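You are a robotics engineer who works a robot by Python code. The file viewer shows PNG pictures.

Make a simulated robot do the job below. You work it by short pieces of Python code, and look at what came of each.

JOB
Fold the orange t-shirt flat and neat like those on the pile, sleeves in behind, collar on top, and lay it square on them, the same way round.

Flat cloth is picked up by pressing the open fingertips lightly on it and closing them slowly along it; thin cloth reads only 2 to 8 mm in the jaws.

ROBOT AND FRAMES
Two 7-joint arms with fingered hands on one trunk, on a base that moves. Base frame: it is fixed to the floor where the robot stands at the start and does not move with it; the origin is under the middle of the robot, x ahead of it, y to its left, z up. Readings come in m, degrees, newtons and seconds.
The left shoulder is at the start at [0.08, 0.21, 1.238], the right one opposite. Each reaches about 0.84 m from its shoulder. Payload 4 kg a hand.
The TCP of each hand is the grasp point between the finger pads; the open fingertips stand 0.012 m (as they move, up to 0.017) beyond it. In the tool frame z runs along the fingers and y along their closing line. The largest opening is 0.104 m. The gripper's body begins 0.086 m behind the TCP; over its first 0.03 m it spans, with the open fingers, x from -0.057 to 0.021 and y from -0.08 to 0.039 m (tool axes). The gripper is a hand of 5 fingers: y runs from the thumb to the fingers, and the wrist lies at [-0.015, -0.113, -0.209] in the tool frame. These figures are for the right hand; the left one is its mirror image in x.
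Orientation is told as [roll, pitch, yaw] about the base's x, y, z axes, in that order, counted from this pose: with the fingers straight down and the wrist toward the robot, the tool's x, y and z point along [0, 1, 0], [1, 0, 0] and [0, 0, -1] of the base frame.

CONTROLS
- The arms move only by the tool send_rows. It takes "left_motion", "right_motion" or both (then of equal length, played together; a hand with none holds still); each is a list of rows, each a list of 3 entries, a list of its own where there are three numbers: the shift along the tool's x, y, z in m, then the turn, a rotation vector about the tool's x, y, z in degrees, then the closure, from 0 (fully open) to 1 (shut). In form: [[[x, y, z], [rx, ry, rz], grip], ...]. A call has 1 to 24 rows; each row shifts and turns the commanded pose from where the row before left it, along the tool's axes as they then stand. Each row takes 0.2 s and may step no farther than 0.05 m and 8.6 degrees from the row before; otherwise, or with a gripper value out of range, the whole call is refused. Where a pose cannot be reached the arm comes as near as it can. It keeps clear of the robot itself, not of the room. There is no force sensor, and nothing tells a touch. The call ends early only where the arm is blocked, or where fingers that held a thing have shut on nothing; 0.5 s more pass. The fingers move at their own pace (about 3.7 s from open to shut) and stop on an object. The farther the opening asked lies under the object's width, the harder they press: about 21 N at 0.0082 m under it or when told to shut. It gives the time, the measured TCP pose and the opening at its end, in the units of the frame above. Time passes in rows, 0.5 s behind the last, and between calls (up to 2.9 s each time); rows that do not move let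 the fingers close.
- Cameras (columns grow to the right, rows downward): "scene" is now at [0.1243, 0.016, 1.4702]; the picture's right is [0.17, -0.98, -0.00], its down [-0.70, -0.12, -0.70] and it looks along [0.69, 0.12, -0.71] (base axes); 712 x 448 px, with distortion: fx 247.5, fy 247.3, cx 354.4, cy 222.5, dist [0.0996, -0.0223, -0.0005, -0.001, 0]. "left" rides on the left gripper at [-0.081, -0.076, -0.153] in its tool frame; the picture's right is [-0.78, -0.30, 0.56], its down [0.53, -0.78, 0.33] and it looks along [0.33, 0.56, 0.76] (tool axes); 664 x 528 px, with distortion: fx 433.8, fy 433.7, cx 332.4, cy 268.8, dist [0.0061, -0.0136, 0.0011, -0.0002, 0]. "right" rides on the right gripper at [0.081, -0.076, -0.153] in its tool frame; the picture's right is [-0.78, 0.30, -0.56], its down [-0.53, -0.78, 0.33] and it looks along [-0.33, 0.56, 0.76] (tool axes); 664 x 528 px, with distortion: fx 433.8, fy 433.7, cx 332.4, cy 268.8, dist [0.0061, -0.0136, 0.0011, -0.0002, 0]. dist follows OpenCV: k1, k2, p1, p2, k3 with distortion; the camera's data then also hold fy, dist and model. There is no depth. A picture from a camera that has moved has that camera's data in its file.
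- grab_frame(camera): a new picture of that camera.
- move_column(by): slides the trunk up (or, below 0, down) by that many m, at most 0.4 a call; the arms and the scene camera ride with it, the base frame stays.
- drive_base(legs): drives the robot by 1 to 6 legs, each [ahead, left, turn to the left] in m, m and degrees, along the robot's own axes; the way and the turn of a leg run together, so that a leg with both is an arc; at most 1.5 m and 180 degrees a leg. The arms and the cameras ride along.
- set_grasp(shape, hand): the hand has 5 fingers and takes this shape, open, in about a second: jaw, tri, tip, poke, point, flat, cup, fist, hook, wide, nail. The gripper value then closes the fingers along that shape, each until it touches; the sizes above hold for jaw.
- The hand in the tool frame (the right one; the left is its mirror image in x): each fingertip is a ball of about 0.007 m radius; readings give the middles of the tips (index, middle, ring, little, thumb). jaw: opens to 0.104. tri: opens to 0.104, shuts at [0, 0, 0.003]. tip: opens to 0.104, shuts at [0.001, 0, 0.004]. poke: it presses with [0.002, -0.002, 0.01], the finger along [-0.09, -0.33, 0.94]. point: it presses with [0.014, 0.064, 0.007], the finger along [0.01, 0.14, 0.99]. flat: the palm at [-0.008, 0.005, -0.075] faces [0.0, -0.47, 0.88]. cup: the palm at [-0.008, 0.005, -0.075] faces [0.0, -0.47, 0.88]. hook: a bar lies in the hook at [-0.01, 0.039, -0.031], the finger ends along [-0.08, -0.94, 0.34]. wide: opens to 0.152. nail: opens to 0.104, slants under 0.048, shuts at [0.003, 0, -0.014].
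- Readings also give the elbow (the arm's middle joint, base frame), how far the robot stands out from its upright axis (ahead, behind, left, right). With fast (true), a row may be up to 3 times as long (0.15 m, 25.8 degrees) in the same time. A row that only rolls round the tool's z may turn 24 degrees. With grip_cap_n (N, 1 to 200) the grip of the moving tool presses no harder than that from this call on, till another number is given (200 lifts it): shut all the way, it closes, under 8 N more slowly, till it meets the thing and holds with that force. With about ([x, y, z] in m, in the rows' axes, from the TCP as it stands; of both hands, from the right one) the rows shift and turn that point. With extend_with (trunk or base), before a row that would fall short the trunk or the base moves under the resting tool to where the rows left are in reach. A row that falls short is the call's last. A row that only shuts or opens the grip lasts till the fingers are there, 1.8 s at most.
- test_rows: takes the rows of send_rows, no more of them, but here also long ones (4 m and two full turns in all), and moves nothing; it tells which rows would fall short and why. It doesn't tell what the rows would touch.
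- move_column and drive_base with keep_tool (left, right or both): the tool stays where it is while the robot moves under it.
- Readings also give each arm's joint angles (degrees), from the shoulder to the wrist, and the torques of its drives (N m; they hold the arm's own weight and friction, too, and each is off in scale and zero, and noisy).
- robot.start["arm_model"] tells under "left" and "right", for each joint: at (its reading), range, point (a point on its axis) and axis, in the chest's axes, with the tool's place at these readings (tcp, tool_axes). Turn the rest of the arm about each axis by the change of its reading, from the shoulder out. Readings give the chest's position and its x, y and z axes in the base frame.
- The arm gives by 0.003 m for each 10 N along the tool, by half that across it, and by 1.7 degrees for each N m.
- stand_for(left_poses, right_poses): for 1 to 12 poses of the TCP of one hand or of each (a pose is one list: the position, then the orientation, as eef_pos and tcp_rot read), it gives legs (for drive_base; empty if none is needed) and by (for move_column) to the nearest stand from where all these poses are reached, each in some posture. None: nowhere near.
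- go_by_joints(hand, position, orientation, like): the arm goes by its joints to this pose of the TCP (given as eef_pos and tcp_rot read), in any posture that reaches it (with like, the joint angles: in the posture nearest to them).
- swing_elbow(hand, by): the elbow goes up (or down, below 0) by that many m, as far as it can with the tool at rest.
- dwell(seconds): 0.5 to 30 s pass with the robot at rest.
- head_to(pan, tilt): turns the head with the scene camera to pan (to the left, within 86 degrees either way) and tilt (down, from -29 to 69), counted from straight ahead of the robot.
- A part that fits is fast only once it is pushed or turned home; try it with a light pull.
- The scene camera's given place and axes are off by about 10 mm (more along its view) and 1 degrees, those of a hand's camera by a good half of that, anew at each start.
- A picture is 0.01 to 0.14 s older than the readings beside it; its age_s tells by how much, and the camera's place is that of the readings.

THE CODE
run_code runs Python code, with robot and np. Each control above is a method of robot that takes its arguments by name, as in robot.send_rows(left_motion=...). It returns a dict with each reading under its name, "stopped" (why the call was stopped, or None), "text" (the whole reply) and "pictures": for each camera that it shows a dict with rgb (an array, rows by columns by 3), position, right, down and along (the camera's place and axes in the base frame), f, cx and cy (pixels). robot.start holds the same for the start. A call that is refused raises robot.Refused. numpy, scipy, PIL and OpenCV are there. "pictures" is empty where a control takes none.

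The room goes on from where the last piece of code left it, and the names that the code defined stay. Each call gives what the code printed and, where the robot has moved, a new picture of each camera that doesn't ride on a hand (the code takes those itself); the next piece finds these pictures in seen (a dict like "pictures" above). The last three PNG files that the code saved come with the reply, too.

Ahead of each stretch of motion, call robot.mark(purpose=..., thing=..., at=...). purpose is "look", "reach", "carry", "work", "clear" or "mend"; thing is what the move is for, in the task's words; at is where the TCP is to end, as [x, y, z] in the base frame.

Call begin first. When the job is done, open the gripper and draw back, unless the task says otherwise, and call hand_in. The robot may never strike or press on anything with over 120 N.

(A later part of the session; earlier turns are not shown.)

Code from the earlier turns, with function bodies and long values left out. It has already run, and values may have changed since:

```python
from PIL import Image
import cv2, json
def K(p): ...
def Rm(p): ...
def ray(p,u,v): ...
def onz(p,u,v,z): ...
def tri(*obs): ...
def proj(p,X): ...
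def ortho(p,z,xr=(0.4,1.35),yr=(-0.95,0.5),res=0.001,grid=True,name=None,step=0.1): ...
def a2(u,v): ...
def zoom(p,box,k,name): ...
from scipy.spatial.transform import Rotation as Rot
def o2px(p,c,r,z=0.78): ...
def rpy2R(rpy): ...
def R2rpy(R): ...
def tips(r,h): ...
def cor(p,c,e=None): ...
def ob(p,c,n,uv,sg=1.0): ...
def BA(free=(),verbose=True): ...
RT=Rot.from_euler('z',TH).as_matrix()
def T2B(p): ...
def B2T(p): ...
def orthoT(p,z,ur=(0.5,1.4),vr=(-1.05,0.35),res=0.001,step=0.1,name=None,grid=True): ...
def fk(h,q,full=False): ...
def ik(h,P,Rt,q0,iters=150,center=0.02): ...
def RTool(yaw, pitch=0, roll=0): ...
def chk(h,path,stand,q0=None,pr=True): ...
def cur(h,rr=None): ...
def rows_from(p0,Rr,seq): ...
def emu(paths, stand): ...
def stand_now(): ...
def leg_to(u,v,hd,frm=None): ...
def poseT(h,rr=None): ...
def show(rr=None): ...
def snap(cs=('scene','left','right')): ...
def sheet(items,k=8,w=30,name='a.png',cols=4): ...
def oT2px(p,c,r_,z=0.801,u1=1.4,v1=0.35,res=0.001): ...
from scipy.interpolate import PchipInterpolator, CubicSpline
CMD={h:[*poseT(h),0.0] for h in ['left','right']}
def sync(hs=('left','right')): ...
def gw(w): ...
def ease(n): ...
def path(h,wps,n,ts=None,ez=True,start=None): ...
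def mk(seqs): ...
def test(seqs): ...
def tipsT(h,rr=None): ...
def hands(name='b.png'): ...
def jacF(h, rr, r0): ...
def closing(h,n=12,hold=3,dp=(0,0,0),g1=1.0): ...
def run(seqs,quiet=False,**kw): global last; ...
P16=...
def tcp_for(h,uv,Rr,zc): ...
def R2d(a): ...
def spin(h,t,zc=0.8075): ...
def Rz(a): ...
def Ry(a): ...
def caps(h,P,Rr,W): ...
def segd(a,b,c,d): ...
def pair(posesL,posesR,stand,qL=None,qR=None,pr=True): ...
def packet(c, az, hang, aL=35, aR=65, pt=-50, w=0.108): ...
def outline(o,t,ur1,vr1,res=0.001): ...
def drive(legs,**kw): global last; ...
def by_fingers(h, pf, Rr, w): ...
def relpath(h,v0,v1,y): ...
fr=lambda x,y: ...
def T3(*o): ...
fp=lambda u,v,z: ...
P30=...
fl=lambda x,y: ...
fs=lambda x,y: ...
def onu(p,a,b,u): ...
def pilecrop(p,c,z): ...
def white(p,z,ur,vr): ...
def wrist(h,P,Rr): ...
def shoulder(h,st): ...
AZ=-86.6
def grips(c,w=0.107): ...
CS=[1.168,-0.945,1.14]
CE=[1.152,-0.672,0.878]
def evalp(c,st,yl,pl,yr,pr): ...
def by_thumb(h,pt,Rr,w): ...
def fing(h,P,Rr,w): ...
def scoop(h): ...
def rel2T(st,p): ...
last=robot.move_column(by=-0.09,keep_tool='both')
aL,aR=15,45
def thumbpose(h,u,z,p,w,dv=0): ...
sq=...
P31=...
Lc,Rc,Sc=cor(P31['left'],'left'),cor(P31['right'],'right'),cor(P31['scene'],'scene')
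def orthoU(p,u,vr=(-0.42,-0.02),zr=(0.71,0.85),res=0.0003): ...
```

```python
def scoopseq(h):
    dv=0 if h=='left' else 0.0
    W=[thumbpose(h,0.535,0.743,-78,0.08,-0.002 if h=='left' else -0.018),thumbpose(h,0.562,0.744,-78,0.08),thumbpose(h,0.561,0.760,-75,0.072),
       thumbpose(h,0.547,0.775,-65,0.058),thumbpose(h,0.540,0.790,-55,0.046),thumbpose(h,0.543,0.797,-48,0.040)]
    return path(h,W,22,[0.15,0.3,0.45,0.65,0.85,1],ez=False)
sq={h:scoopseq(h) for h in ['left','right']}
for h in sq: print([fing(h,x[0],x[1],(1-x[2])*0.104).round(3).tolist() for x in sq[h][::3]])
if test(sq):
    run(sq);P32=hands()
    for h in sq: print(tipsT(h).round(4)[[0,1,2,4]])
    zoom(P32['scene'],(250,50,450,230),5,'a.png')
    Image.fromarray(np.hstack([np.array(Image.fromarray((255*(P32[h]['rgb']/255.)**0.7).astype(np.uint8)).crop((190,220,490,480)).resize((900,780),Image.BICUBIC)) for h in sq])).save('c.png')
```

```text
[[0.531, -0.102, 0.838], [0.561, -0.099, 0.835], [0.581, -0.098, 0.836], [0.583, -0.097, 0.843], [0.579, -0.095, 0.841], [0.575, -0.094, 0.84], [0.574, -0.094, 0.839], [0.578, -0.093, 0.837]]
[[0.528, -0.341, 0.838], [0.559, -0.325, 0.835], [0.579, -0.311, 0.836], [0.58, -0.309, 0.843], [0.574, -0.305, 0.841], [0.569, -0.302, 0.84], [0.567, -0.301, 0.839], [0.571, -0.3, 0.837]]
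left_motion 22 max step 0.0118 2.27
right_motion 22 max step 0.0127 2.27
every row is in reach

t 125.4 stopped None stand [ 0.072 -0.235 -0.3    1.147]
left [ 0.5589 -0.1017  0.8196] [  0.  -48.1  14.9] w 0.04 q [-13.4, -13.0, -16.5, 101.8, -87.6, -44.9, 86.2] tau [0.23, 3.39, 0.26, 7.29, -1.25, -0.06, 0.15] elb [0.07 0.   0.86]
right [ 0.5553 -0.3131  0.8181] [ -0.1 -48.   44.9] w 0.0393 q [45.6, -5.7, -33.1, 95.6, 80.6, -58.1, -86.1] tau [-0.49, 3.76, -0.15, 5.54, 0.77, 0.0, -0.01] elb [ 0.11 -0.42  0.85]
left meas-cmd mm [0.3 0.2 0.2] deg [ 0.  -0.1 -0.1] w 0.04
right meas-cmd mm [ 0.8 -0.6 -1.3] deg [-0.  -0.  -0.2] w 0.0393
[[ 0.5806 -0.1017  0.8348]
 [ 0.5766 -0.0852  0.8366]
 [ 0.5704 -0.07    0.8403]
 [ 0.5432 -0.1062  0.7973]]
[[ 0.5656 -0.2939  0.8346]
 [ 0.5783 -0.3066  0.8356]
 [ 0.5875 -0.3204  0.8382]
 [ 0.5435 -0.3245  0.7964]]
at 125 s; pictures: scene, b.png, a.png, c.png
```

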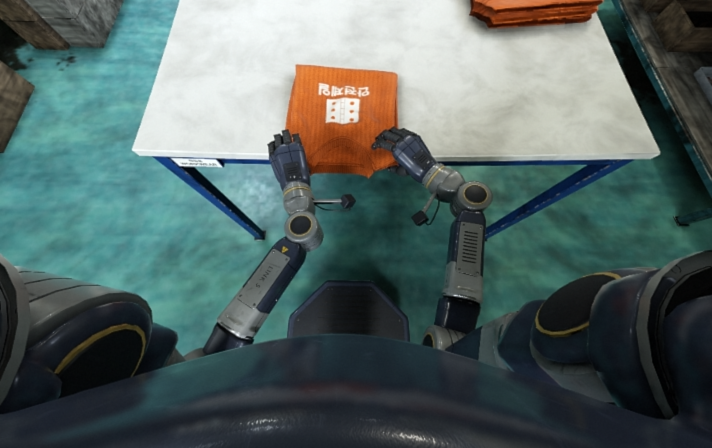

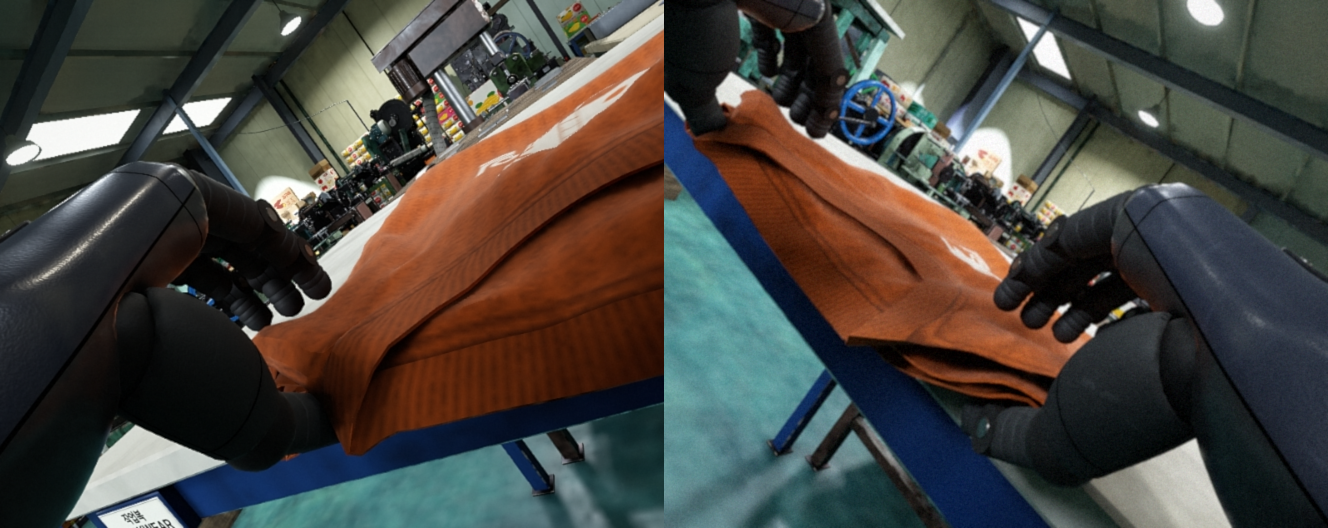

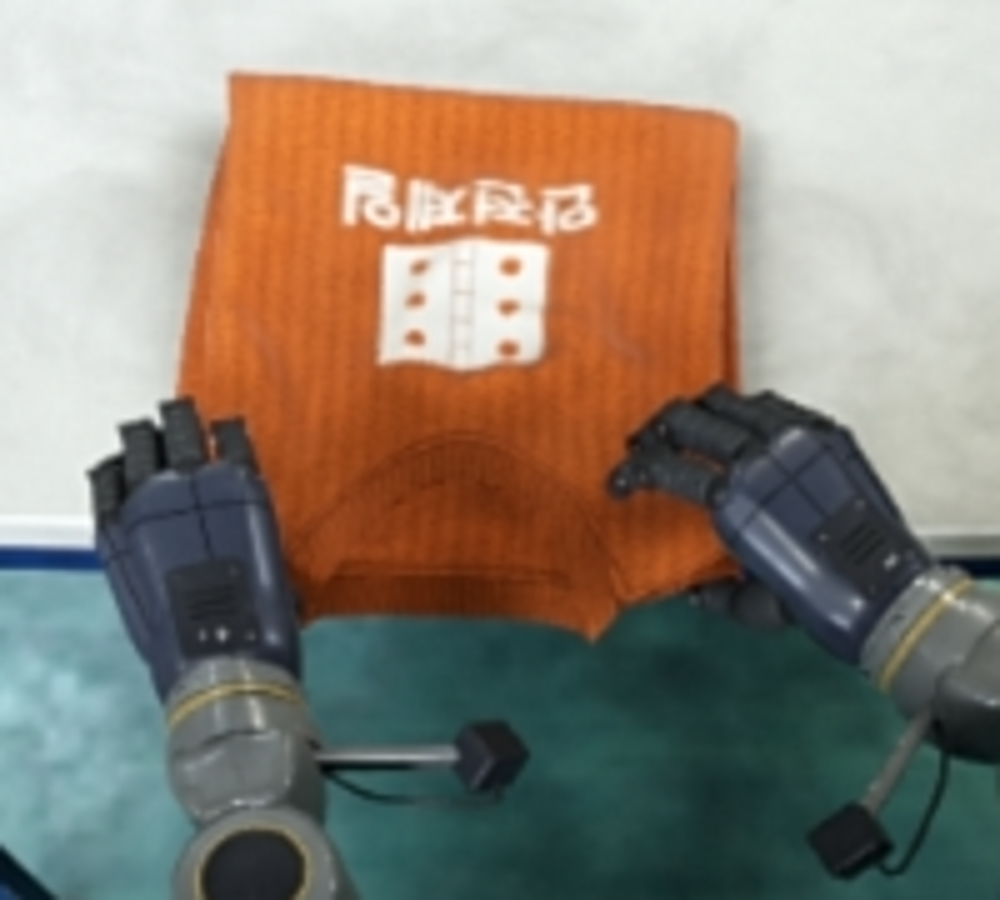

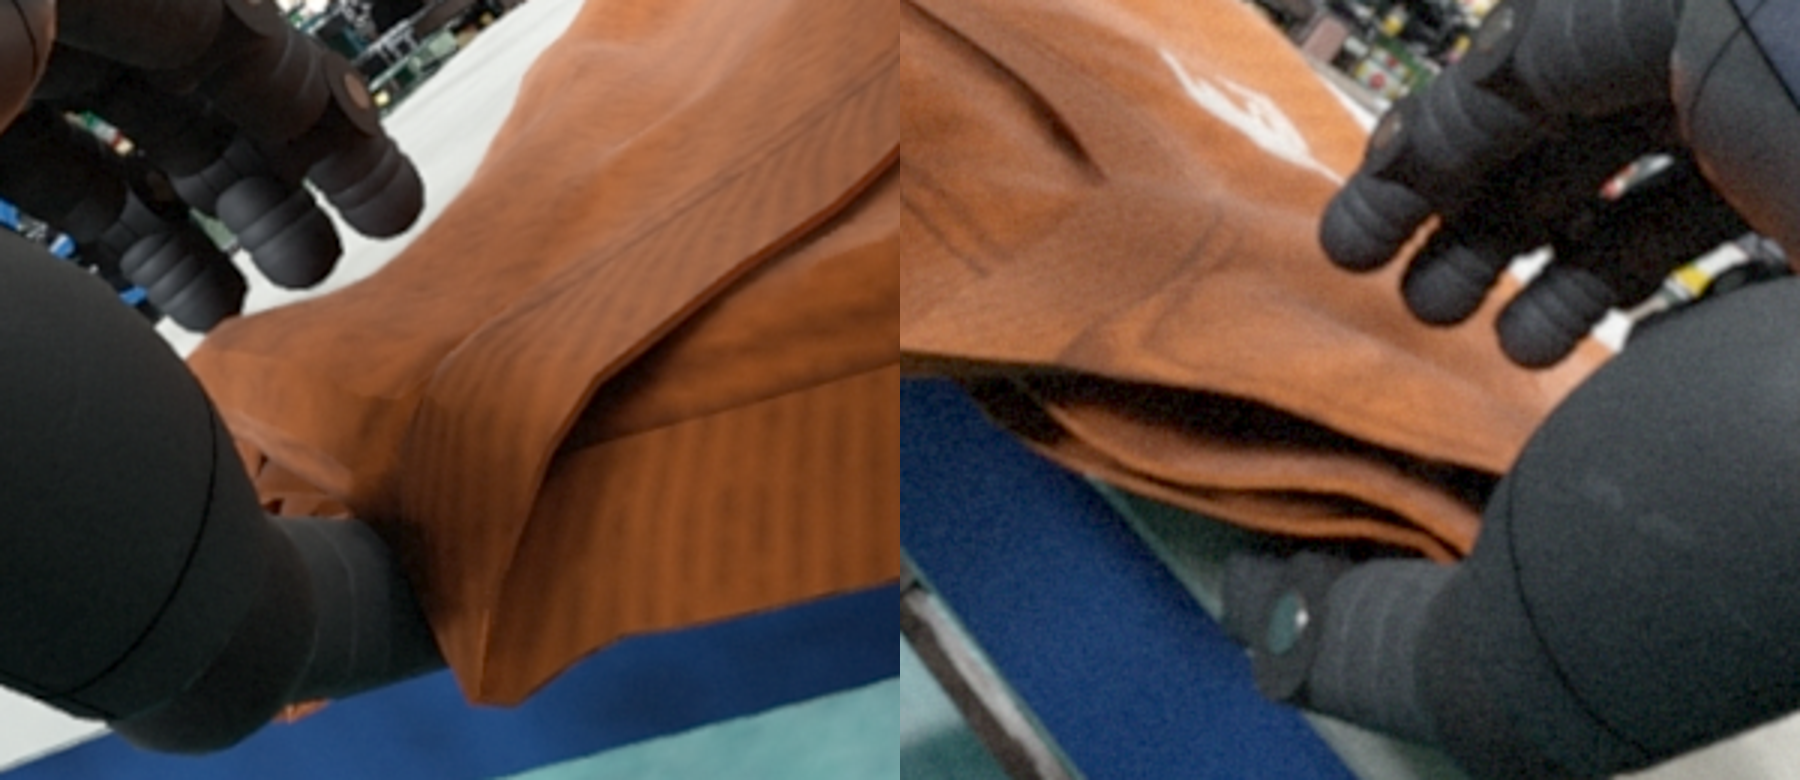

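```python
def zg(p,box,k,g=0.6): return np.array(Image.fromarray((255*(p['rgb']/255.)**g).astype(np.uint8)).crop(box).resize(((box[2]-box[0])*k,(box[3]-box[1])*k),Image.BICUBIC))
Image.fromarray(zg(P32['left'],(240,330,380,480),8)).save('a.png')
Image.fromarray(zg(P32['right'],(0,60,160,210),8)).save('b.png')
```

```text
at 125 s; pictures: a.png, b.png
```

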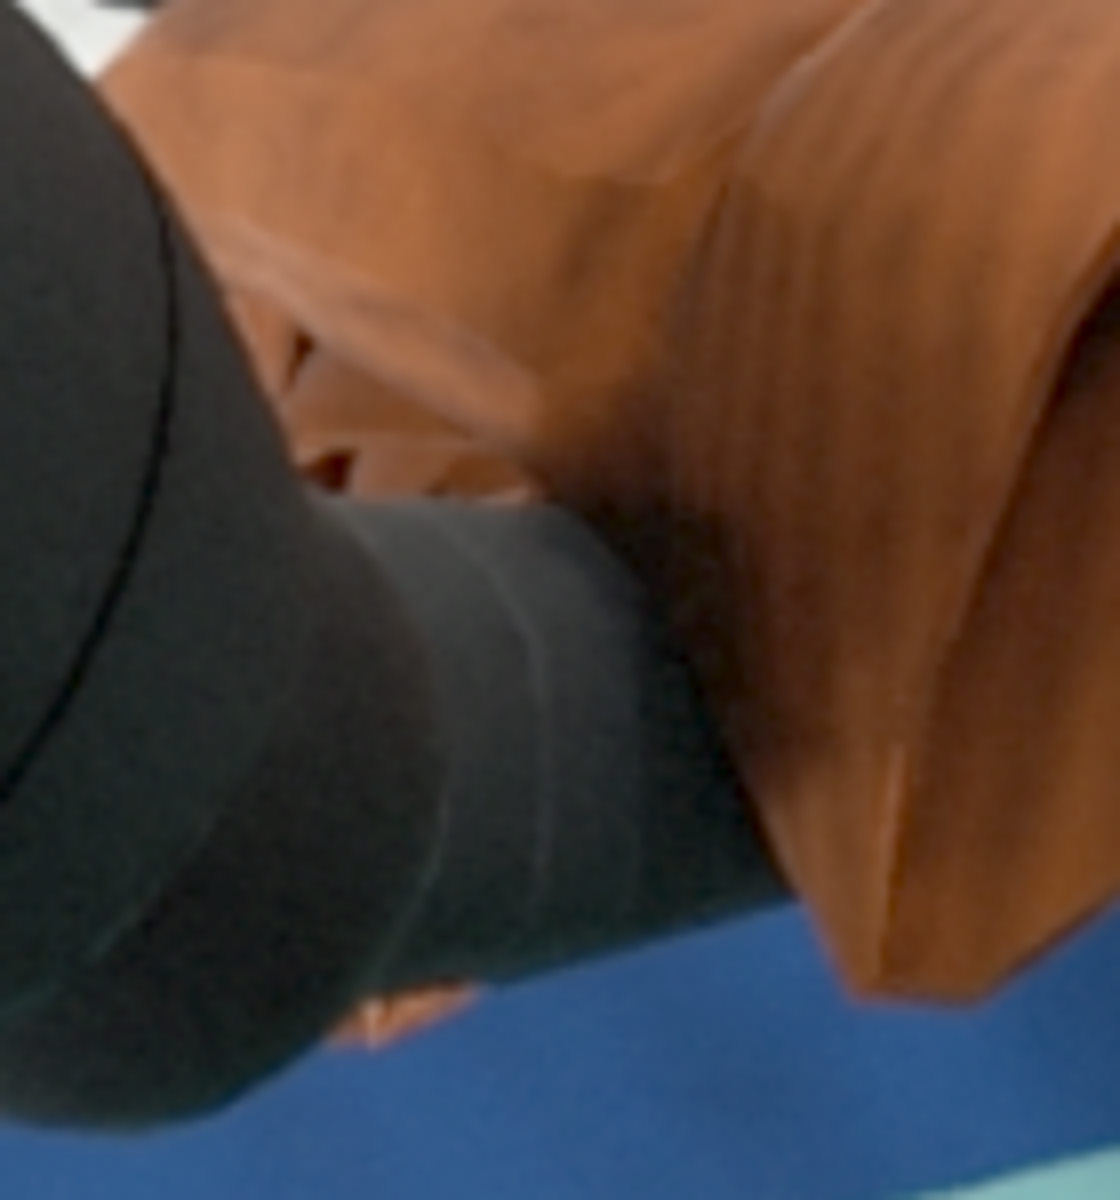

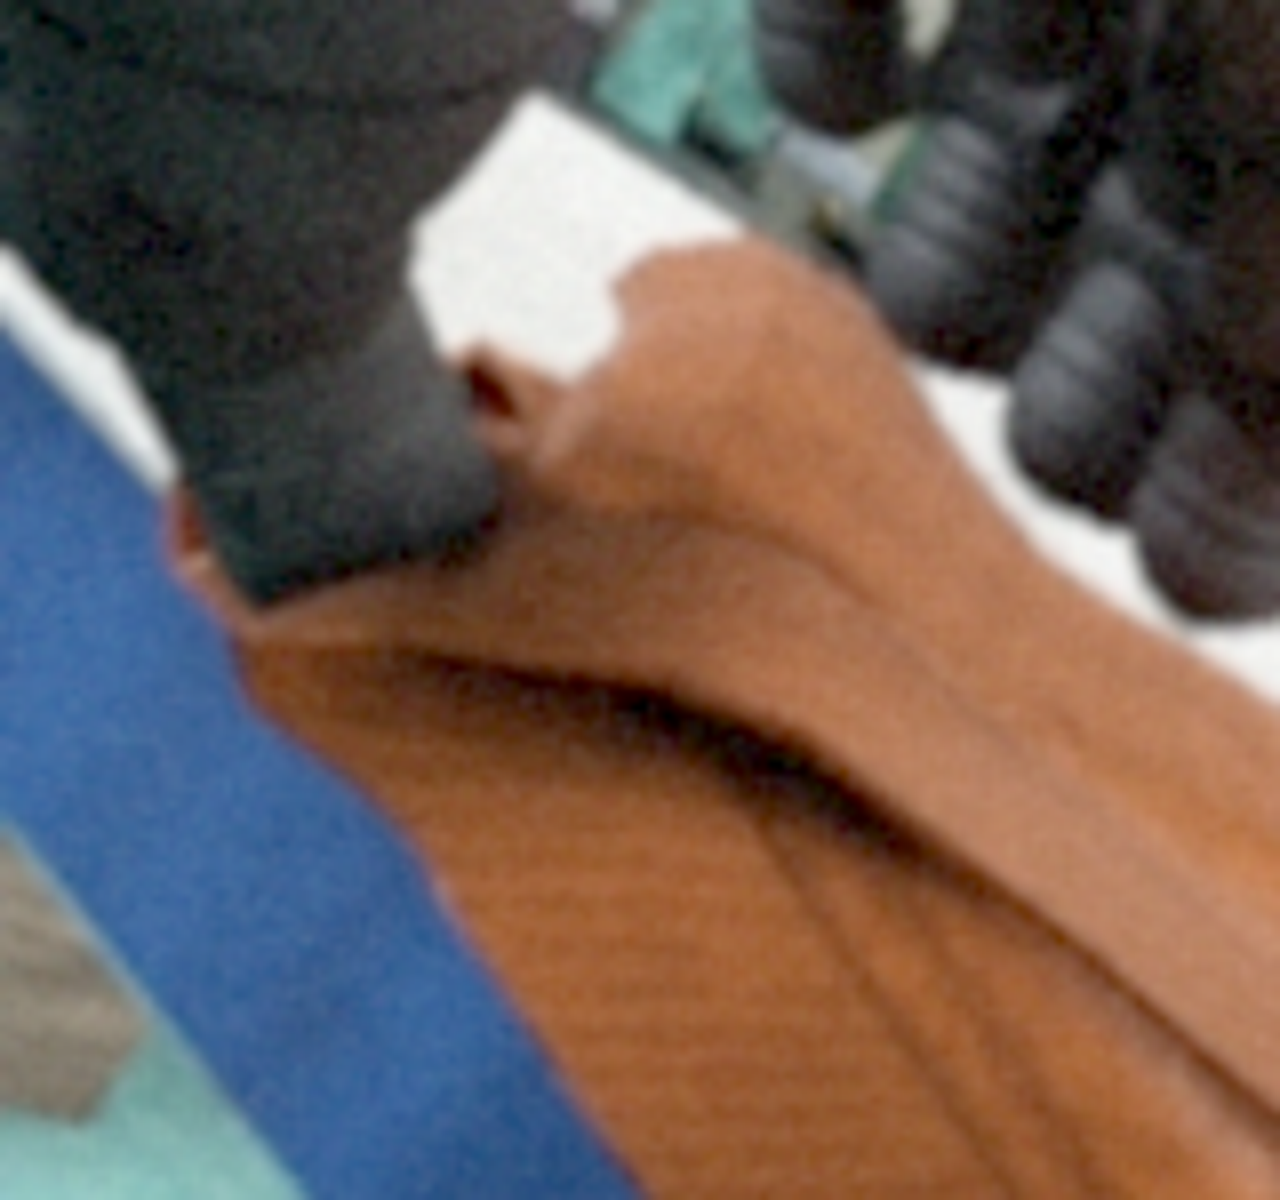

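```python
Lc,Rc=cor(P32['left'],'left'),cor(P32['right'],'right')
print(T3((Lc,286.4,459.5),(Rc,21.5,130.5)))
print('hem on thumb',T3((Lc,281,388),(Rc,59,105)))
for u in (0.53,0.54,0.55,0.56): print(u,onu(Lc,286.4,459.5,u),onu(Lc,299,453,u))
print('collar tip',T3((Lc,349,454),(Rc,30,138)))
print(proj(Lc,tips(last,'left')[4]),proj(Rc,tips(last,'left')[4]))
```

```text
(array([ 0.531, -0.075,  0.791]), [0.0007, 0.0007])
hem on thumb (array([ 0.524, -0.106,  0.821]), [0.0008, 0.0008])
0.53 [ 0.53   -0.0766  0.792 ] [ 0.53   -0.0851  0.793 ]
0.54 [ 0.54   -0.0628  0.7856] [ 0.54   -0.0722  0.7867]
0.55 [ 0.55   -0.049   0.7792] [ 0.55   -0.0592  0.7804]
0.56 [ 0.56   -0.0352  0.7728] [ 0.56   -0.0462  0.7741]
collar tip (array([ 0.507, -0.131,  0.802]), [0.0001, 0.0001])
[[344.96943966 406.33924444]] [[ 70.0182408  153.54088922]]
at 125 s; pictures: none, as the robot has not moved
```

```python
robot.mark(purpose="work",thing="folded orange t-shirt, grip all layers at the shoulders",at=list(T2B([0.556,-0.104,0.811])))
def cl(h):
    a=thumbpose(h,0.548,0.797,-38,0.026);b=thumbpose(h,0.549,0.803,-42,0.007)
    q=path(h,[a,b],12,[0.45,1],ez=False)
    return q+[(b[0],b[1],1.0)]*4
sq={h:cl(h) for h in ['left','right']}
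if test(sq):
    run(sq);P33=hands()
    for h in sq: print(tipsT(h).round(4)[[0,1,2,4]])
    zoom(P33['scene'],(250,50,450,230),5,'a.png')
    Image.fromarray(np.hstack([zg(P33[h],(190,220,490,480),3,0.7) for h in sq])).save('c.png')
```

```text
left_motion 16 max step 0.0023 1.85
right_motion 16 max step 0.0024 1.85
every row is in reach

t 129.4 stopped None stand [ 0.072 -0.235 -0.3    1.147]
left [ 0.5553 -0.1052  0.8135] [ -0.5 -42.3  15. ] w 0.0098 q [-12.5, -12.2, -17.5, 104.4, -76.0, -46.2, 76.0] tau [0.41, 2.17, 0.54, 5.37, -0.57, -0.04, 0.05] elb [0.07 0.   0.86]
right [ 0.5536 -0.3197  0.8119] [  0.  -42.2  45. ] w 0.0111 q [44.7, -4.1, -32.9, 97.7, 72.5, -59.1, -78.3] tau [-0.05, 3.9, 0.27, 4.42, 0.15, 0.06, 0.05] elb [ 0.11 -0.42  0.85]
left meas-cmd mm [ 0.3 -0.8  0.9] deg [-0.3 -0.4 -0.3] w 0.0098
right meas-cmd mm [ 0.3 -0.1 -0.7] deg [ 0.1 -0.1 -0. ] w 0.0111
[[ 0.5692 -0.108   0.8199]
 [ 0.5653 -0.0911  0.8187]
 [ 0.5555 -0.0765  0.8192]
 [ 0.5526 -0.1071  0.8083]]
[[ 0.5604 -0.3057  0.8204]
 [ 0.5709 -0.318   0.8178]
 [ 0.5785 -0.3342  0.8171]
 [ 0.55   -0.3219  0.8071]]
at 130 s; pictures: scene, b.png, a.png, c.png
```

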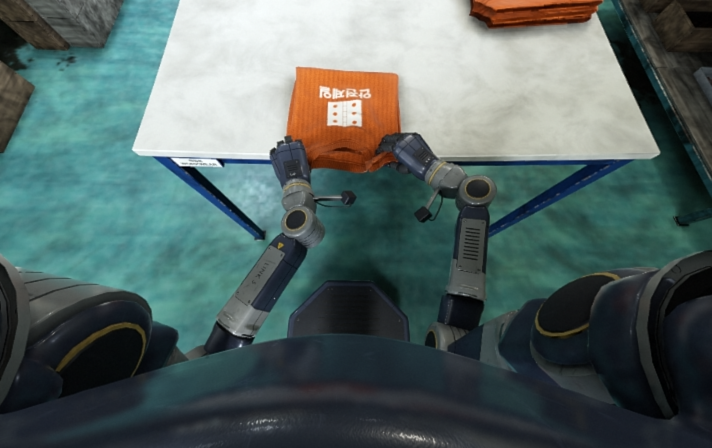

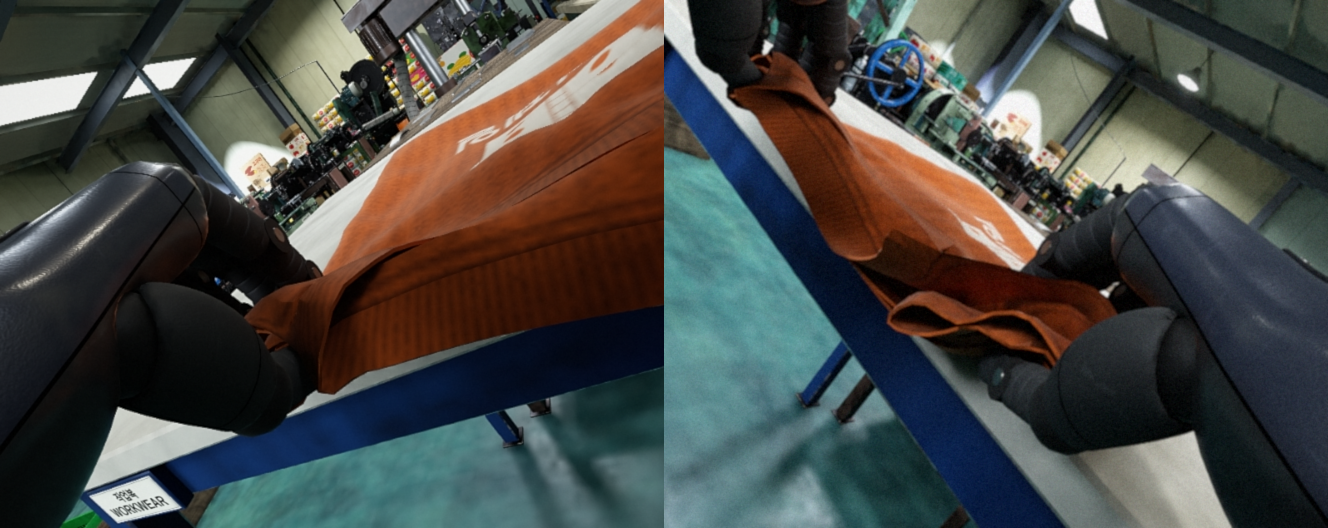

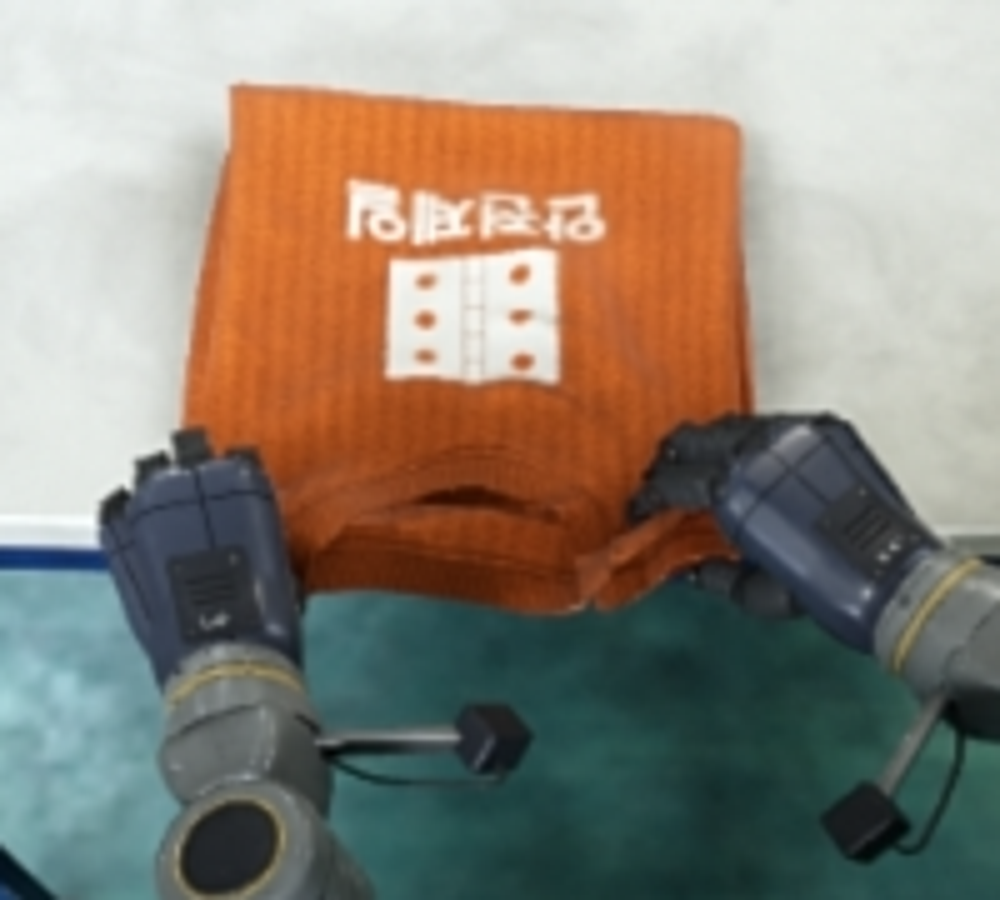

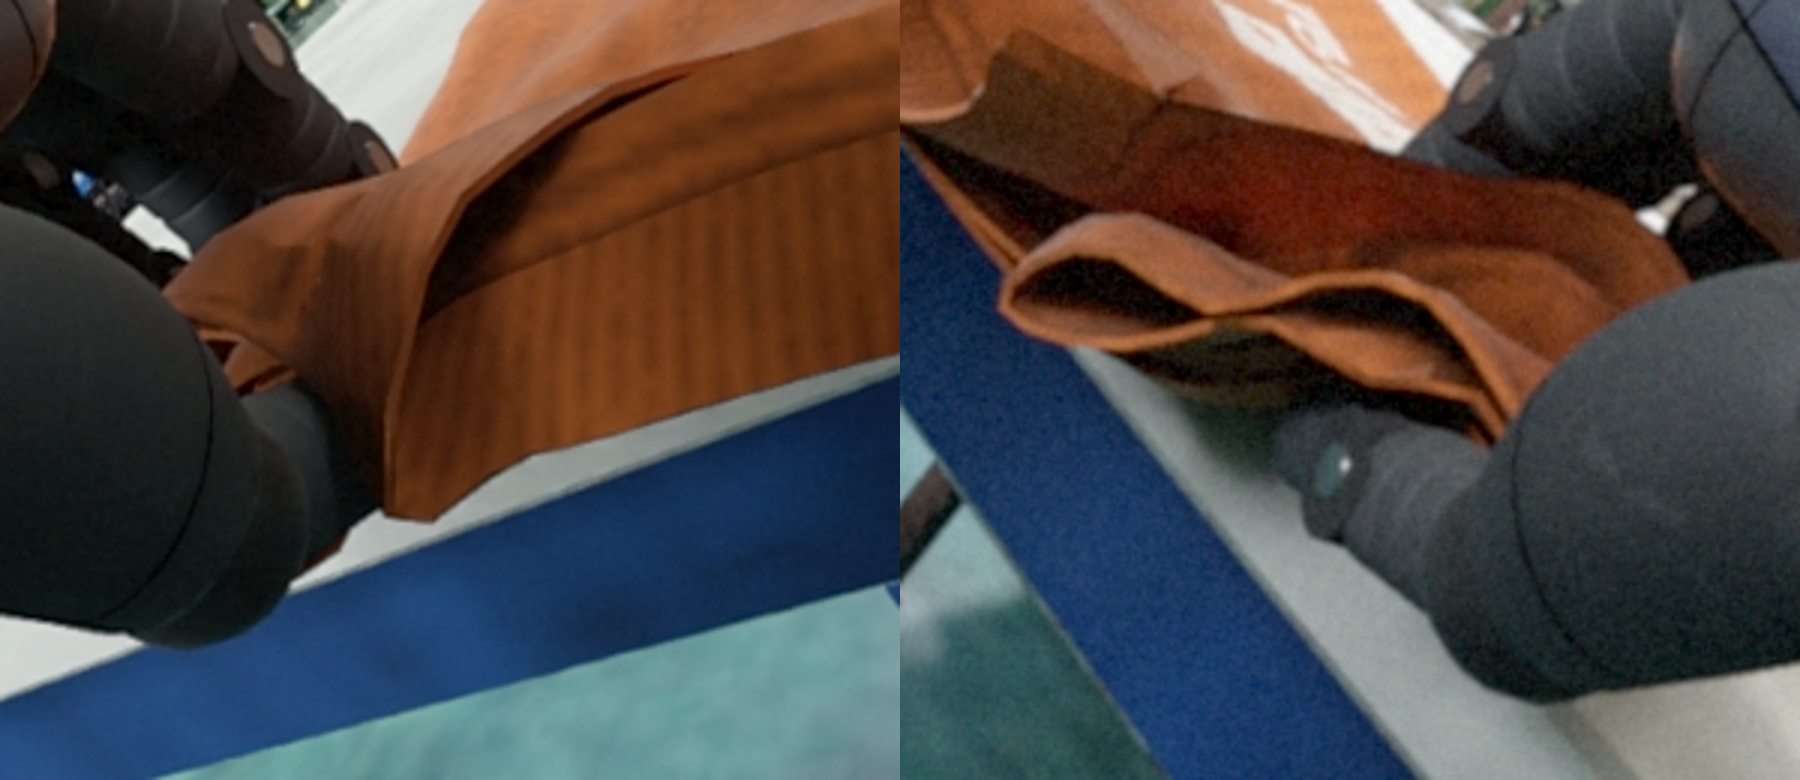

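```python
HW=np.linalg.norm((CMD['left'][0]-CMD['right'][0])[:2])/2;print(HW)
def two(keys,n,ts,ez=True,g=1.0):
    # keys: [cu,cv,cz,az,yawL,pitchL,yawR,pitchR,half width]
    K_=np.array(keys,float);t=np.clip(ease(n) if ez else np.arange(1,n+1)/n,0,1);X=PchipInterpolator(np.array([0]+list(ts),float),K_)(t)
    return {'left':[(x[:3]+Rz(x[3])@[0,x[8],0],RTool(x[4],x[5]),g) for x in X],'right':[(x[:3]-Rz(x[3])@[0,x[8],0],RTool(x[6],x[7]),g) for x in X]}
def key_now():
    a,b=CMD['left'],CMD['right'];c=(a[0]+b[0])/2;d=a[0]-b[0];el,er=R2rpy(a[1]),R2rpy(b[1])
    return [c[0],c[1],c[2],np.degrees(np.arctan2(-d[0],d[1])),el[2],el[1],er[2],er[1],np.linalg.norm(d[:2])/2]
PS=(0.43,-0.668,-38,1.147);stn=stand_now()
cc=rel2T(stn,Rz(-PS[2])@(np.array([1.168,-0.94,1.185])-[PS[0],PS[1],0]));d=stn[2]-PS[2];print(cc)
k0=key_now()
keys=[k0,[0.575,-0.212,0.90,0,14,-40,45,-40,HW],[0.66,-0.19,1.07,-10,8,-34,40,-34,HW],[0.745,-0.11,1.165,-30,-3,-32,33,-32,HW],[cc[0],cc[1],cc[2],AZ+d,-50+d,-34,-12+d,-34,HW]]
sq=two(keys,24,[0.17,0.47,0.73,1])
ok=test(sq)
r_=pair([x[:2] for x in sq['left'][::3]+sq['left'][-1:]],[x[:2] for x in sq['right'][::3]+sq['right'][-1:]],stn,last['left_joint angles'],last['right_joint angles'])
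a=P30['scene'];b=P16['scene']
Image.fromarray(np.hstack([zg(a,(560,0,712,260),4,0.7),zg(b,(560,0,712,260),4,0.7)])).save('a.png')
```

```text
0.10762061895574779
[0.8219821  0.00158661 1.185     ]
left_motion 24 max step 0.041 2.76
right_motion 24 max step 0.0365 1.77
every row is in reach

L [ 0.56 -0.1   0.82] e0.000 r0.333 [-12. -11. -18. 105. -74. -47.  73.] ez 0.86 | R e0.000 r0.361 [ 44.  -3. -33.  99.  71. -59. -76.] ez 0.85 | gap 0.087 cam cam
L [ 0.56 -0.1   0.86] e0.000 r0.307 [-12.  -8. -18. 111. -64. -50.  61.] ez 0.85 | R e0.000 r0.341 [ 42.   1. -34. 103.  67. -59. -65.] ez 0.85 | gap 0.087 cam cam
L [ 0.59 -0.1   0.93] e0.000 r0.278 [-11.   4. -17. 117. -47. -61.  42.] ez 0.85 | R e0.000 r0.321 [ 39.  15. -36. 108.  60. -61. -44.] ez 0.85 | gap 0.088 cam cam
L [ 0.64 -0.09  1.03] e0.000 r0.295 [ -9.  30. -10. 114. -26. -77.  21.] ez 0.88 | R e0.000 r0.326 [ 31.  39. -36. 107.  53. -65. -15.] ez 0.90 | gap 0.088 cam cam
L [ 0.72 -0.07  1.11] e0.000 r0.370 [ -6.  54.  -1.  97. -11. -81.   7.] ez 0.95 | R e0.000 r0.366 [ 22.  61. -37.  97.  48. -69.   4.] ez 0.99 | gap 0.094 cam cam
L [ 0.8  -0.02  1.16] e0.000 r0.464 [  3.  71.   3.  71.   5. -74.  -6.] ez 1.03 | R e0.000 r0.418 [ 10.  76. -40.  84.  41. -70.  17.] ez 1.06 | gap 0.081 cam palm
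L [0.86 0.03 1.18] e0.000 r0.532 [  9.  82.   6.  48.  16. -64. -19.] ez 1.09 | R e0.000 r0.464 [ -1.  82. -43.  71.  32. -67.  24.] ez 1.09 | gap 0.070 cam palm
L [0.89 0.06 1.18] e0.000 r0.576 [ 13.  92.   8.  26.  24. -54. -31.] ez 1.14 | R e0.000 r0.500 [-11.  86. -43.  60.  25. -63.  28.] ez 1.11 | gap 0.062 cam fing
L [0.9  0.07 1.18] e0.000 r0.591 [ 16.  98.   4.  14.  33. -49. -36.] ez 1.17 | R e0.000 r0.513 [-15.  86. -42.  55.  21. -61.  29.] ez 1.11 | gap 0.058 cam fing
at 130 s; pictures: scene, a.png
```

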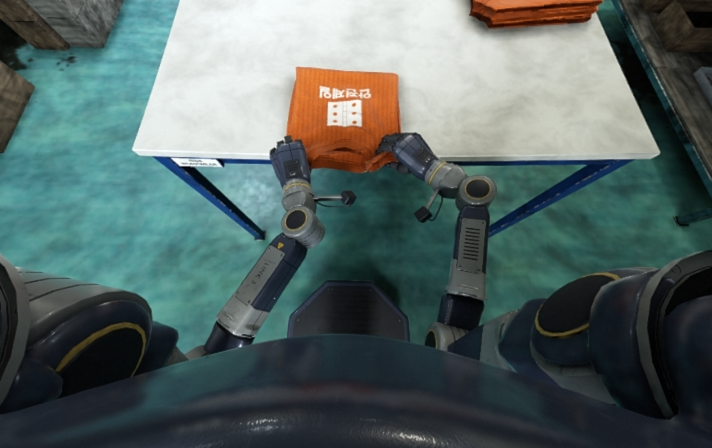

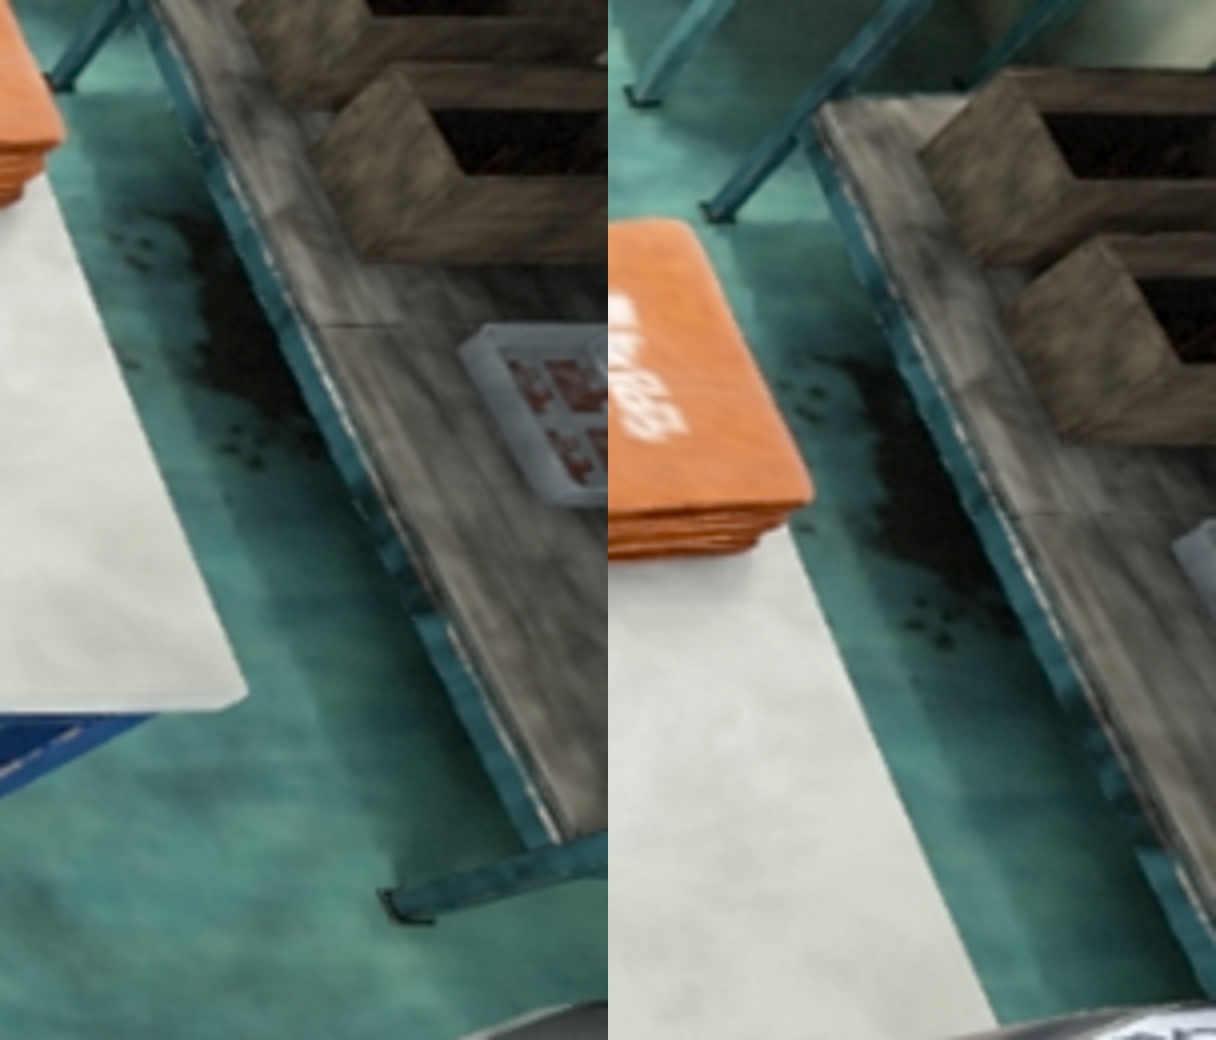

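```python
cc=rel2T(stn,Rz(-PS[2])@(np.array([1.162,-0.928,1.18])-[PS[0],PS[1],0]))
keys[-1][:3]=list(cc)
sq=two(keys,24,[0.19,0.49,0.75,1])
if test(sq):
    robot.mark(purpose="carry",thing="folded orange t-shirt, to the pile",at=list(T2B([1.259,-0.665,0.878])))
    run(sq);P34=hands()
    zoom(P34['scene'],(150,0,550,250),4,'a.png')
```

```text
left_motion 24 max step 0.0414 2.72
right_motion 24 max step 0.0375 1.78
every row is in reach

t 134.8 stopped None stand [ 0.072 -0.235 -0.3    1.147]
left [0.8911 0.0796 1.1798] [  0.  -34.1 -12.2] w 0.0068 q [15.8, 91.0, 6.0, 27.5, 29.1, -55.6, -33.2] tau [0.44, 19.39, 0.99, 7.31, 0.32, 1.41, 0.05] elb [0.44 0.05 1.13]
right [ 0.7304 -0.0629  1.1783] [ -0.2 -33.8  25.5] w 0.0099 q [-14.7, 85.0, -42.9, 59.7, 19.3, -64.3, 31.3] tau [-0.39, 18.73, 2.91, 3.0, -0.74, 0.69, 0.05] elb [ 0.44 -0.38  1.11]
left meas-cmd mm [ 0.1  1.4 -0.2] deg [-0.  -0.1  0.1] w 0.0068
right meas-cmd mm [ 1.6  0.5 -1.7] deg [-0.2  0.1 -0.3] w 0.0099
at 135 s; pictures: scene, b.png, a.png
```

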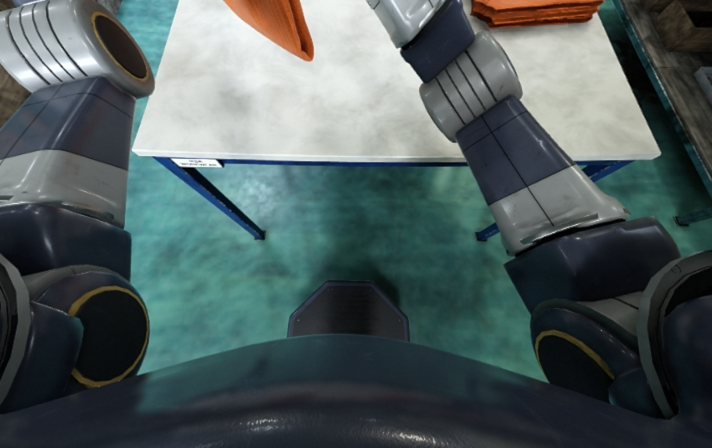

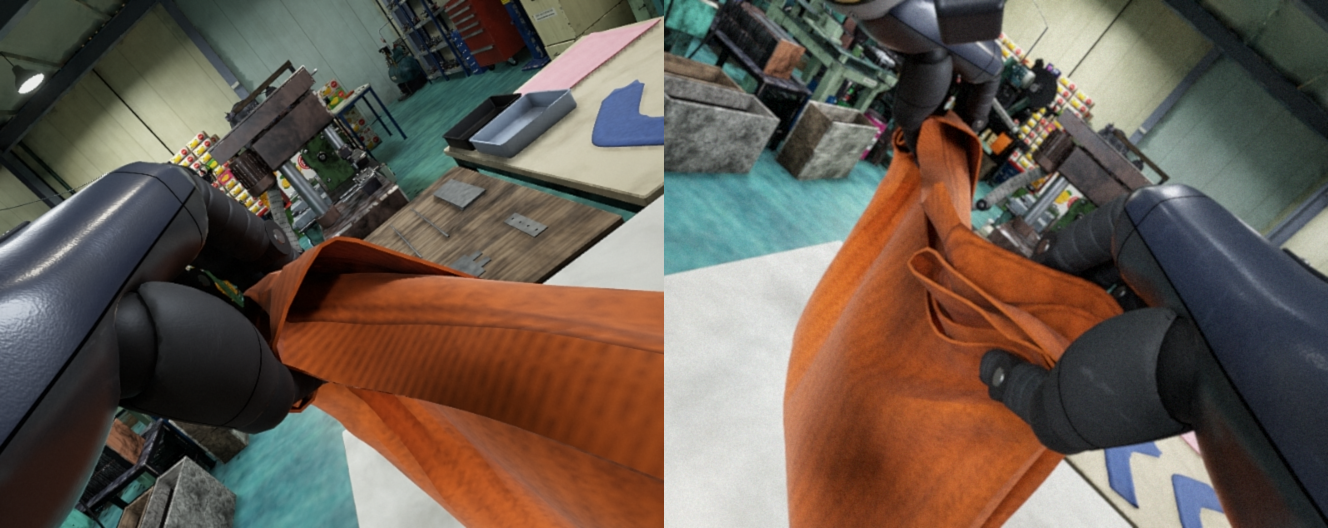

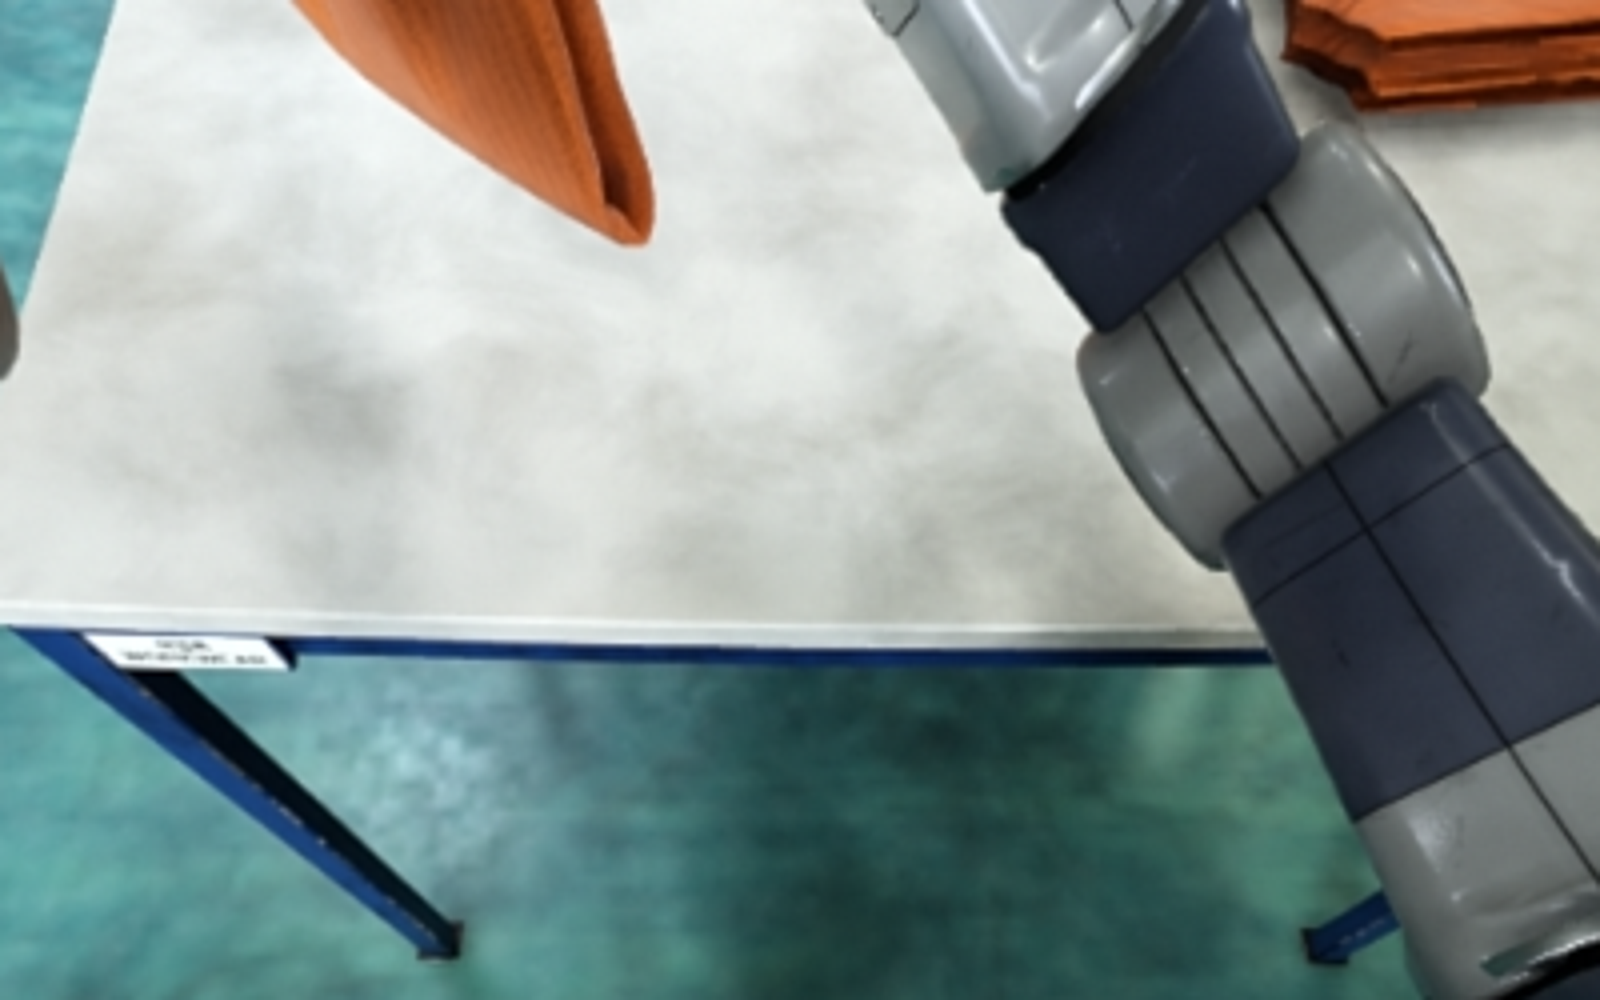

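```python
import inspect
print(PS,CS,CE,AZ,HW)
print(stand_now())
print(key_now())
print(last['text'])
```

```text
(0.43, -0.668, -38, 1.147) [1.168, -0.945, 1.14] [1.152, -0.672, 0.878] -86.6 0.10762061895574779
[ 0.07172378 -0.23450755 -0.3         1.1474    ]
[np.float64(0.8098964345581383), np.float64(0.007412127689560788), np.float64(1.18), np.float64(-48.89999999999998), np.float64(-12.299999999999995), np.float64(-34.00000000000001), np.float64(25.700000000000003), np.float64(-34.0), np.float64(0.10762061895574776)]
time: 134.8
left_eef_pos: [0.8818, 0.1508, 1.1798]
left_tcp_rot: [0.0, -34.1, -7.6]
left_width: 0.0068
left_shape: jaw
left_fingertips: [[-0.0055, 0.014, 0.0034], [0.0114, 0.0109, 0.0036], [0.0282, 0.0069, 0.0004], [0.0422, 0.0069, -0.0113], [-0.0031, -0.0054, 0.0006]]
left_joint angles: [15.8, 91.0, 6.0, 27.5, 29.1, -55.6, -33.2]
left_joint torques: [0.44, 19.39, 0.99, 7.31, 0.32, 1.41, 0.05]
left_elbow: [0.436, 0.089, 1.133]
right_eef_pos: [0.7331, -0.0041, 1.1783]
right_tcp_rot: [-0.2, -33.8, 30.1]
right_width: 0.0099
right_shape: jaw
right_fingertips: [[0.0073, 0.0152, 0.0041], [-0.0107, 0.0133, 0.0038], [-0.0278, 0.009, 0.0011], [-0.0432, 0.0085, -0.0125], [0.0009, -0.0072, 0.0016]]
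right_joint angles: [-14.7, 85.0, -42.9, 59.7, 19.3, -64.3, 31.3]
right_joint torques: [-0.39, 18.73, 2.91, 3.0, -0.74, 0.69, 0.05]
right_elbow: [0.47, -0.347, 1.107]
left joints allow a turn about the tool's z of: [10.0, -70.0]
right joints allow a turn about the tool's z of: [70.0, -80.0]
trunk travel left (down, up): [-0.522, 0.318]
robot x, y, heading: [0.0903, -0.228, 4.3]
stands out: [0.85, 0.27, 0.43, 0.29]
chest position: [0.0932, -0.2248, 1.1474]
chest axes: [[0.9973, 0.073, -0.004], [-0.0731, 0.9973, -0.0015], [0.0038, 0.0018, 1.0]]
head pan, tilt: [0.0, 68.7]
at 135 s; pictures: none, as the robot has not moved
```

```python
robot.mark(purpose="carry",thing="folded orange t-shirt, to the pile",at=[float(x) for x in T2B([1.162,-0.928,1.18])])
last=robot.head_to(pan=8,tilt=42);show()
L=leg_to(0.43,-0.668,-38);print(L)
s0=stand_now();c=np.array(key_now()[:2]);rel=Rot.from_euler('z',-s0[2],degrees=True).as_matrix()[:2,:2]@(c-s0[:2])
for f in np.linspace(0,1,6):
    a=np.radians(L[2]*f);d=np.array(L[:2])*f
    if abs(a)>1e-6: d=np.array([[np.sin(a),-(1-np.cos(a))],[1-np.cos(a),np.sin(a)]])/a@d
    p=s0[:2]+Rot.from_euler('z',s0[2],degrees=True).as_matrix()[:2,:2]@d
    print(round(f,1),p.round(3),(p+Rot.from_euler('z',s0[2]+L[2]*f,degrees=True).as_matrix()[:2,:2]@rel).round(3))
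P=hands()
```

```text
t 136.5 stopped None stand [ 0.072 -0.235 -0.3    1.147]
left [0.891  0.0792 1.1799] [ -0.  -34.2 -12.2] w 0.0068 q [15.8, 90.9, 6.0, 27.7, 29.1, -55.6, -33.1] tau [0.65, 19.42, 1.18, 6.71, 0.27, 1.43, 0.07] elb [0.44 0.05 1.13]
right [ 0.7304 -0.0634  1.1784] [ -0.2 -33.8  25.5] w 0.0099 q [-14.7, 85.0, -42.9, 59.8, 19.3, -64.3, 31.3] tau [-0.37, 18.89, 3.26, 2.77, -0.63, 0.73, 0.09] elb [ 0.44 -0.38  1.11]
[0.4894357457482881, -0.29730886371977405, -37.7]
0.0 [ 0.072 -0.235] [0.81  0.007]
0.2 [ 0.165 -0.301] [ 0.929 -0.158]
0.4 [ 0.249 -0.379] [ 1.025 -0.337]
0.6 [ 0.322 -0.467] [ 1.096 -0.527]
0.8 [ 0.383 -0.564] [ 1.142 -0.726]
1.0 [ 0.43  -0.668] [ 1.162 -0.928]
at 136 s; pictures: scene, b.png
```

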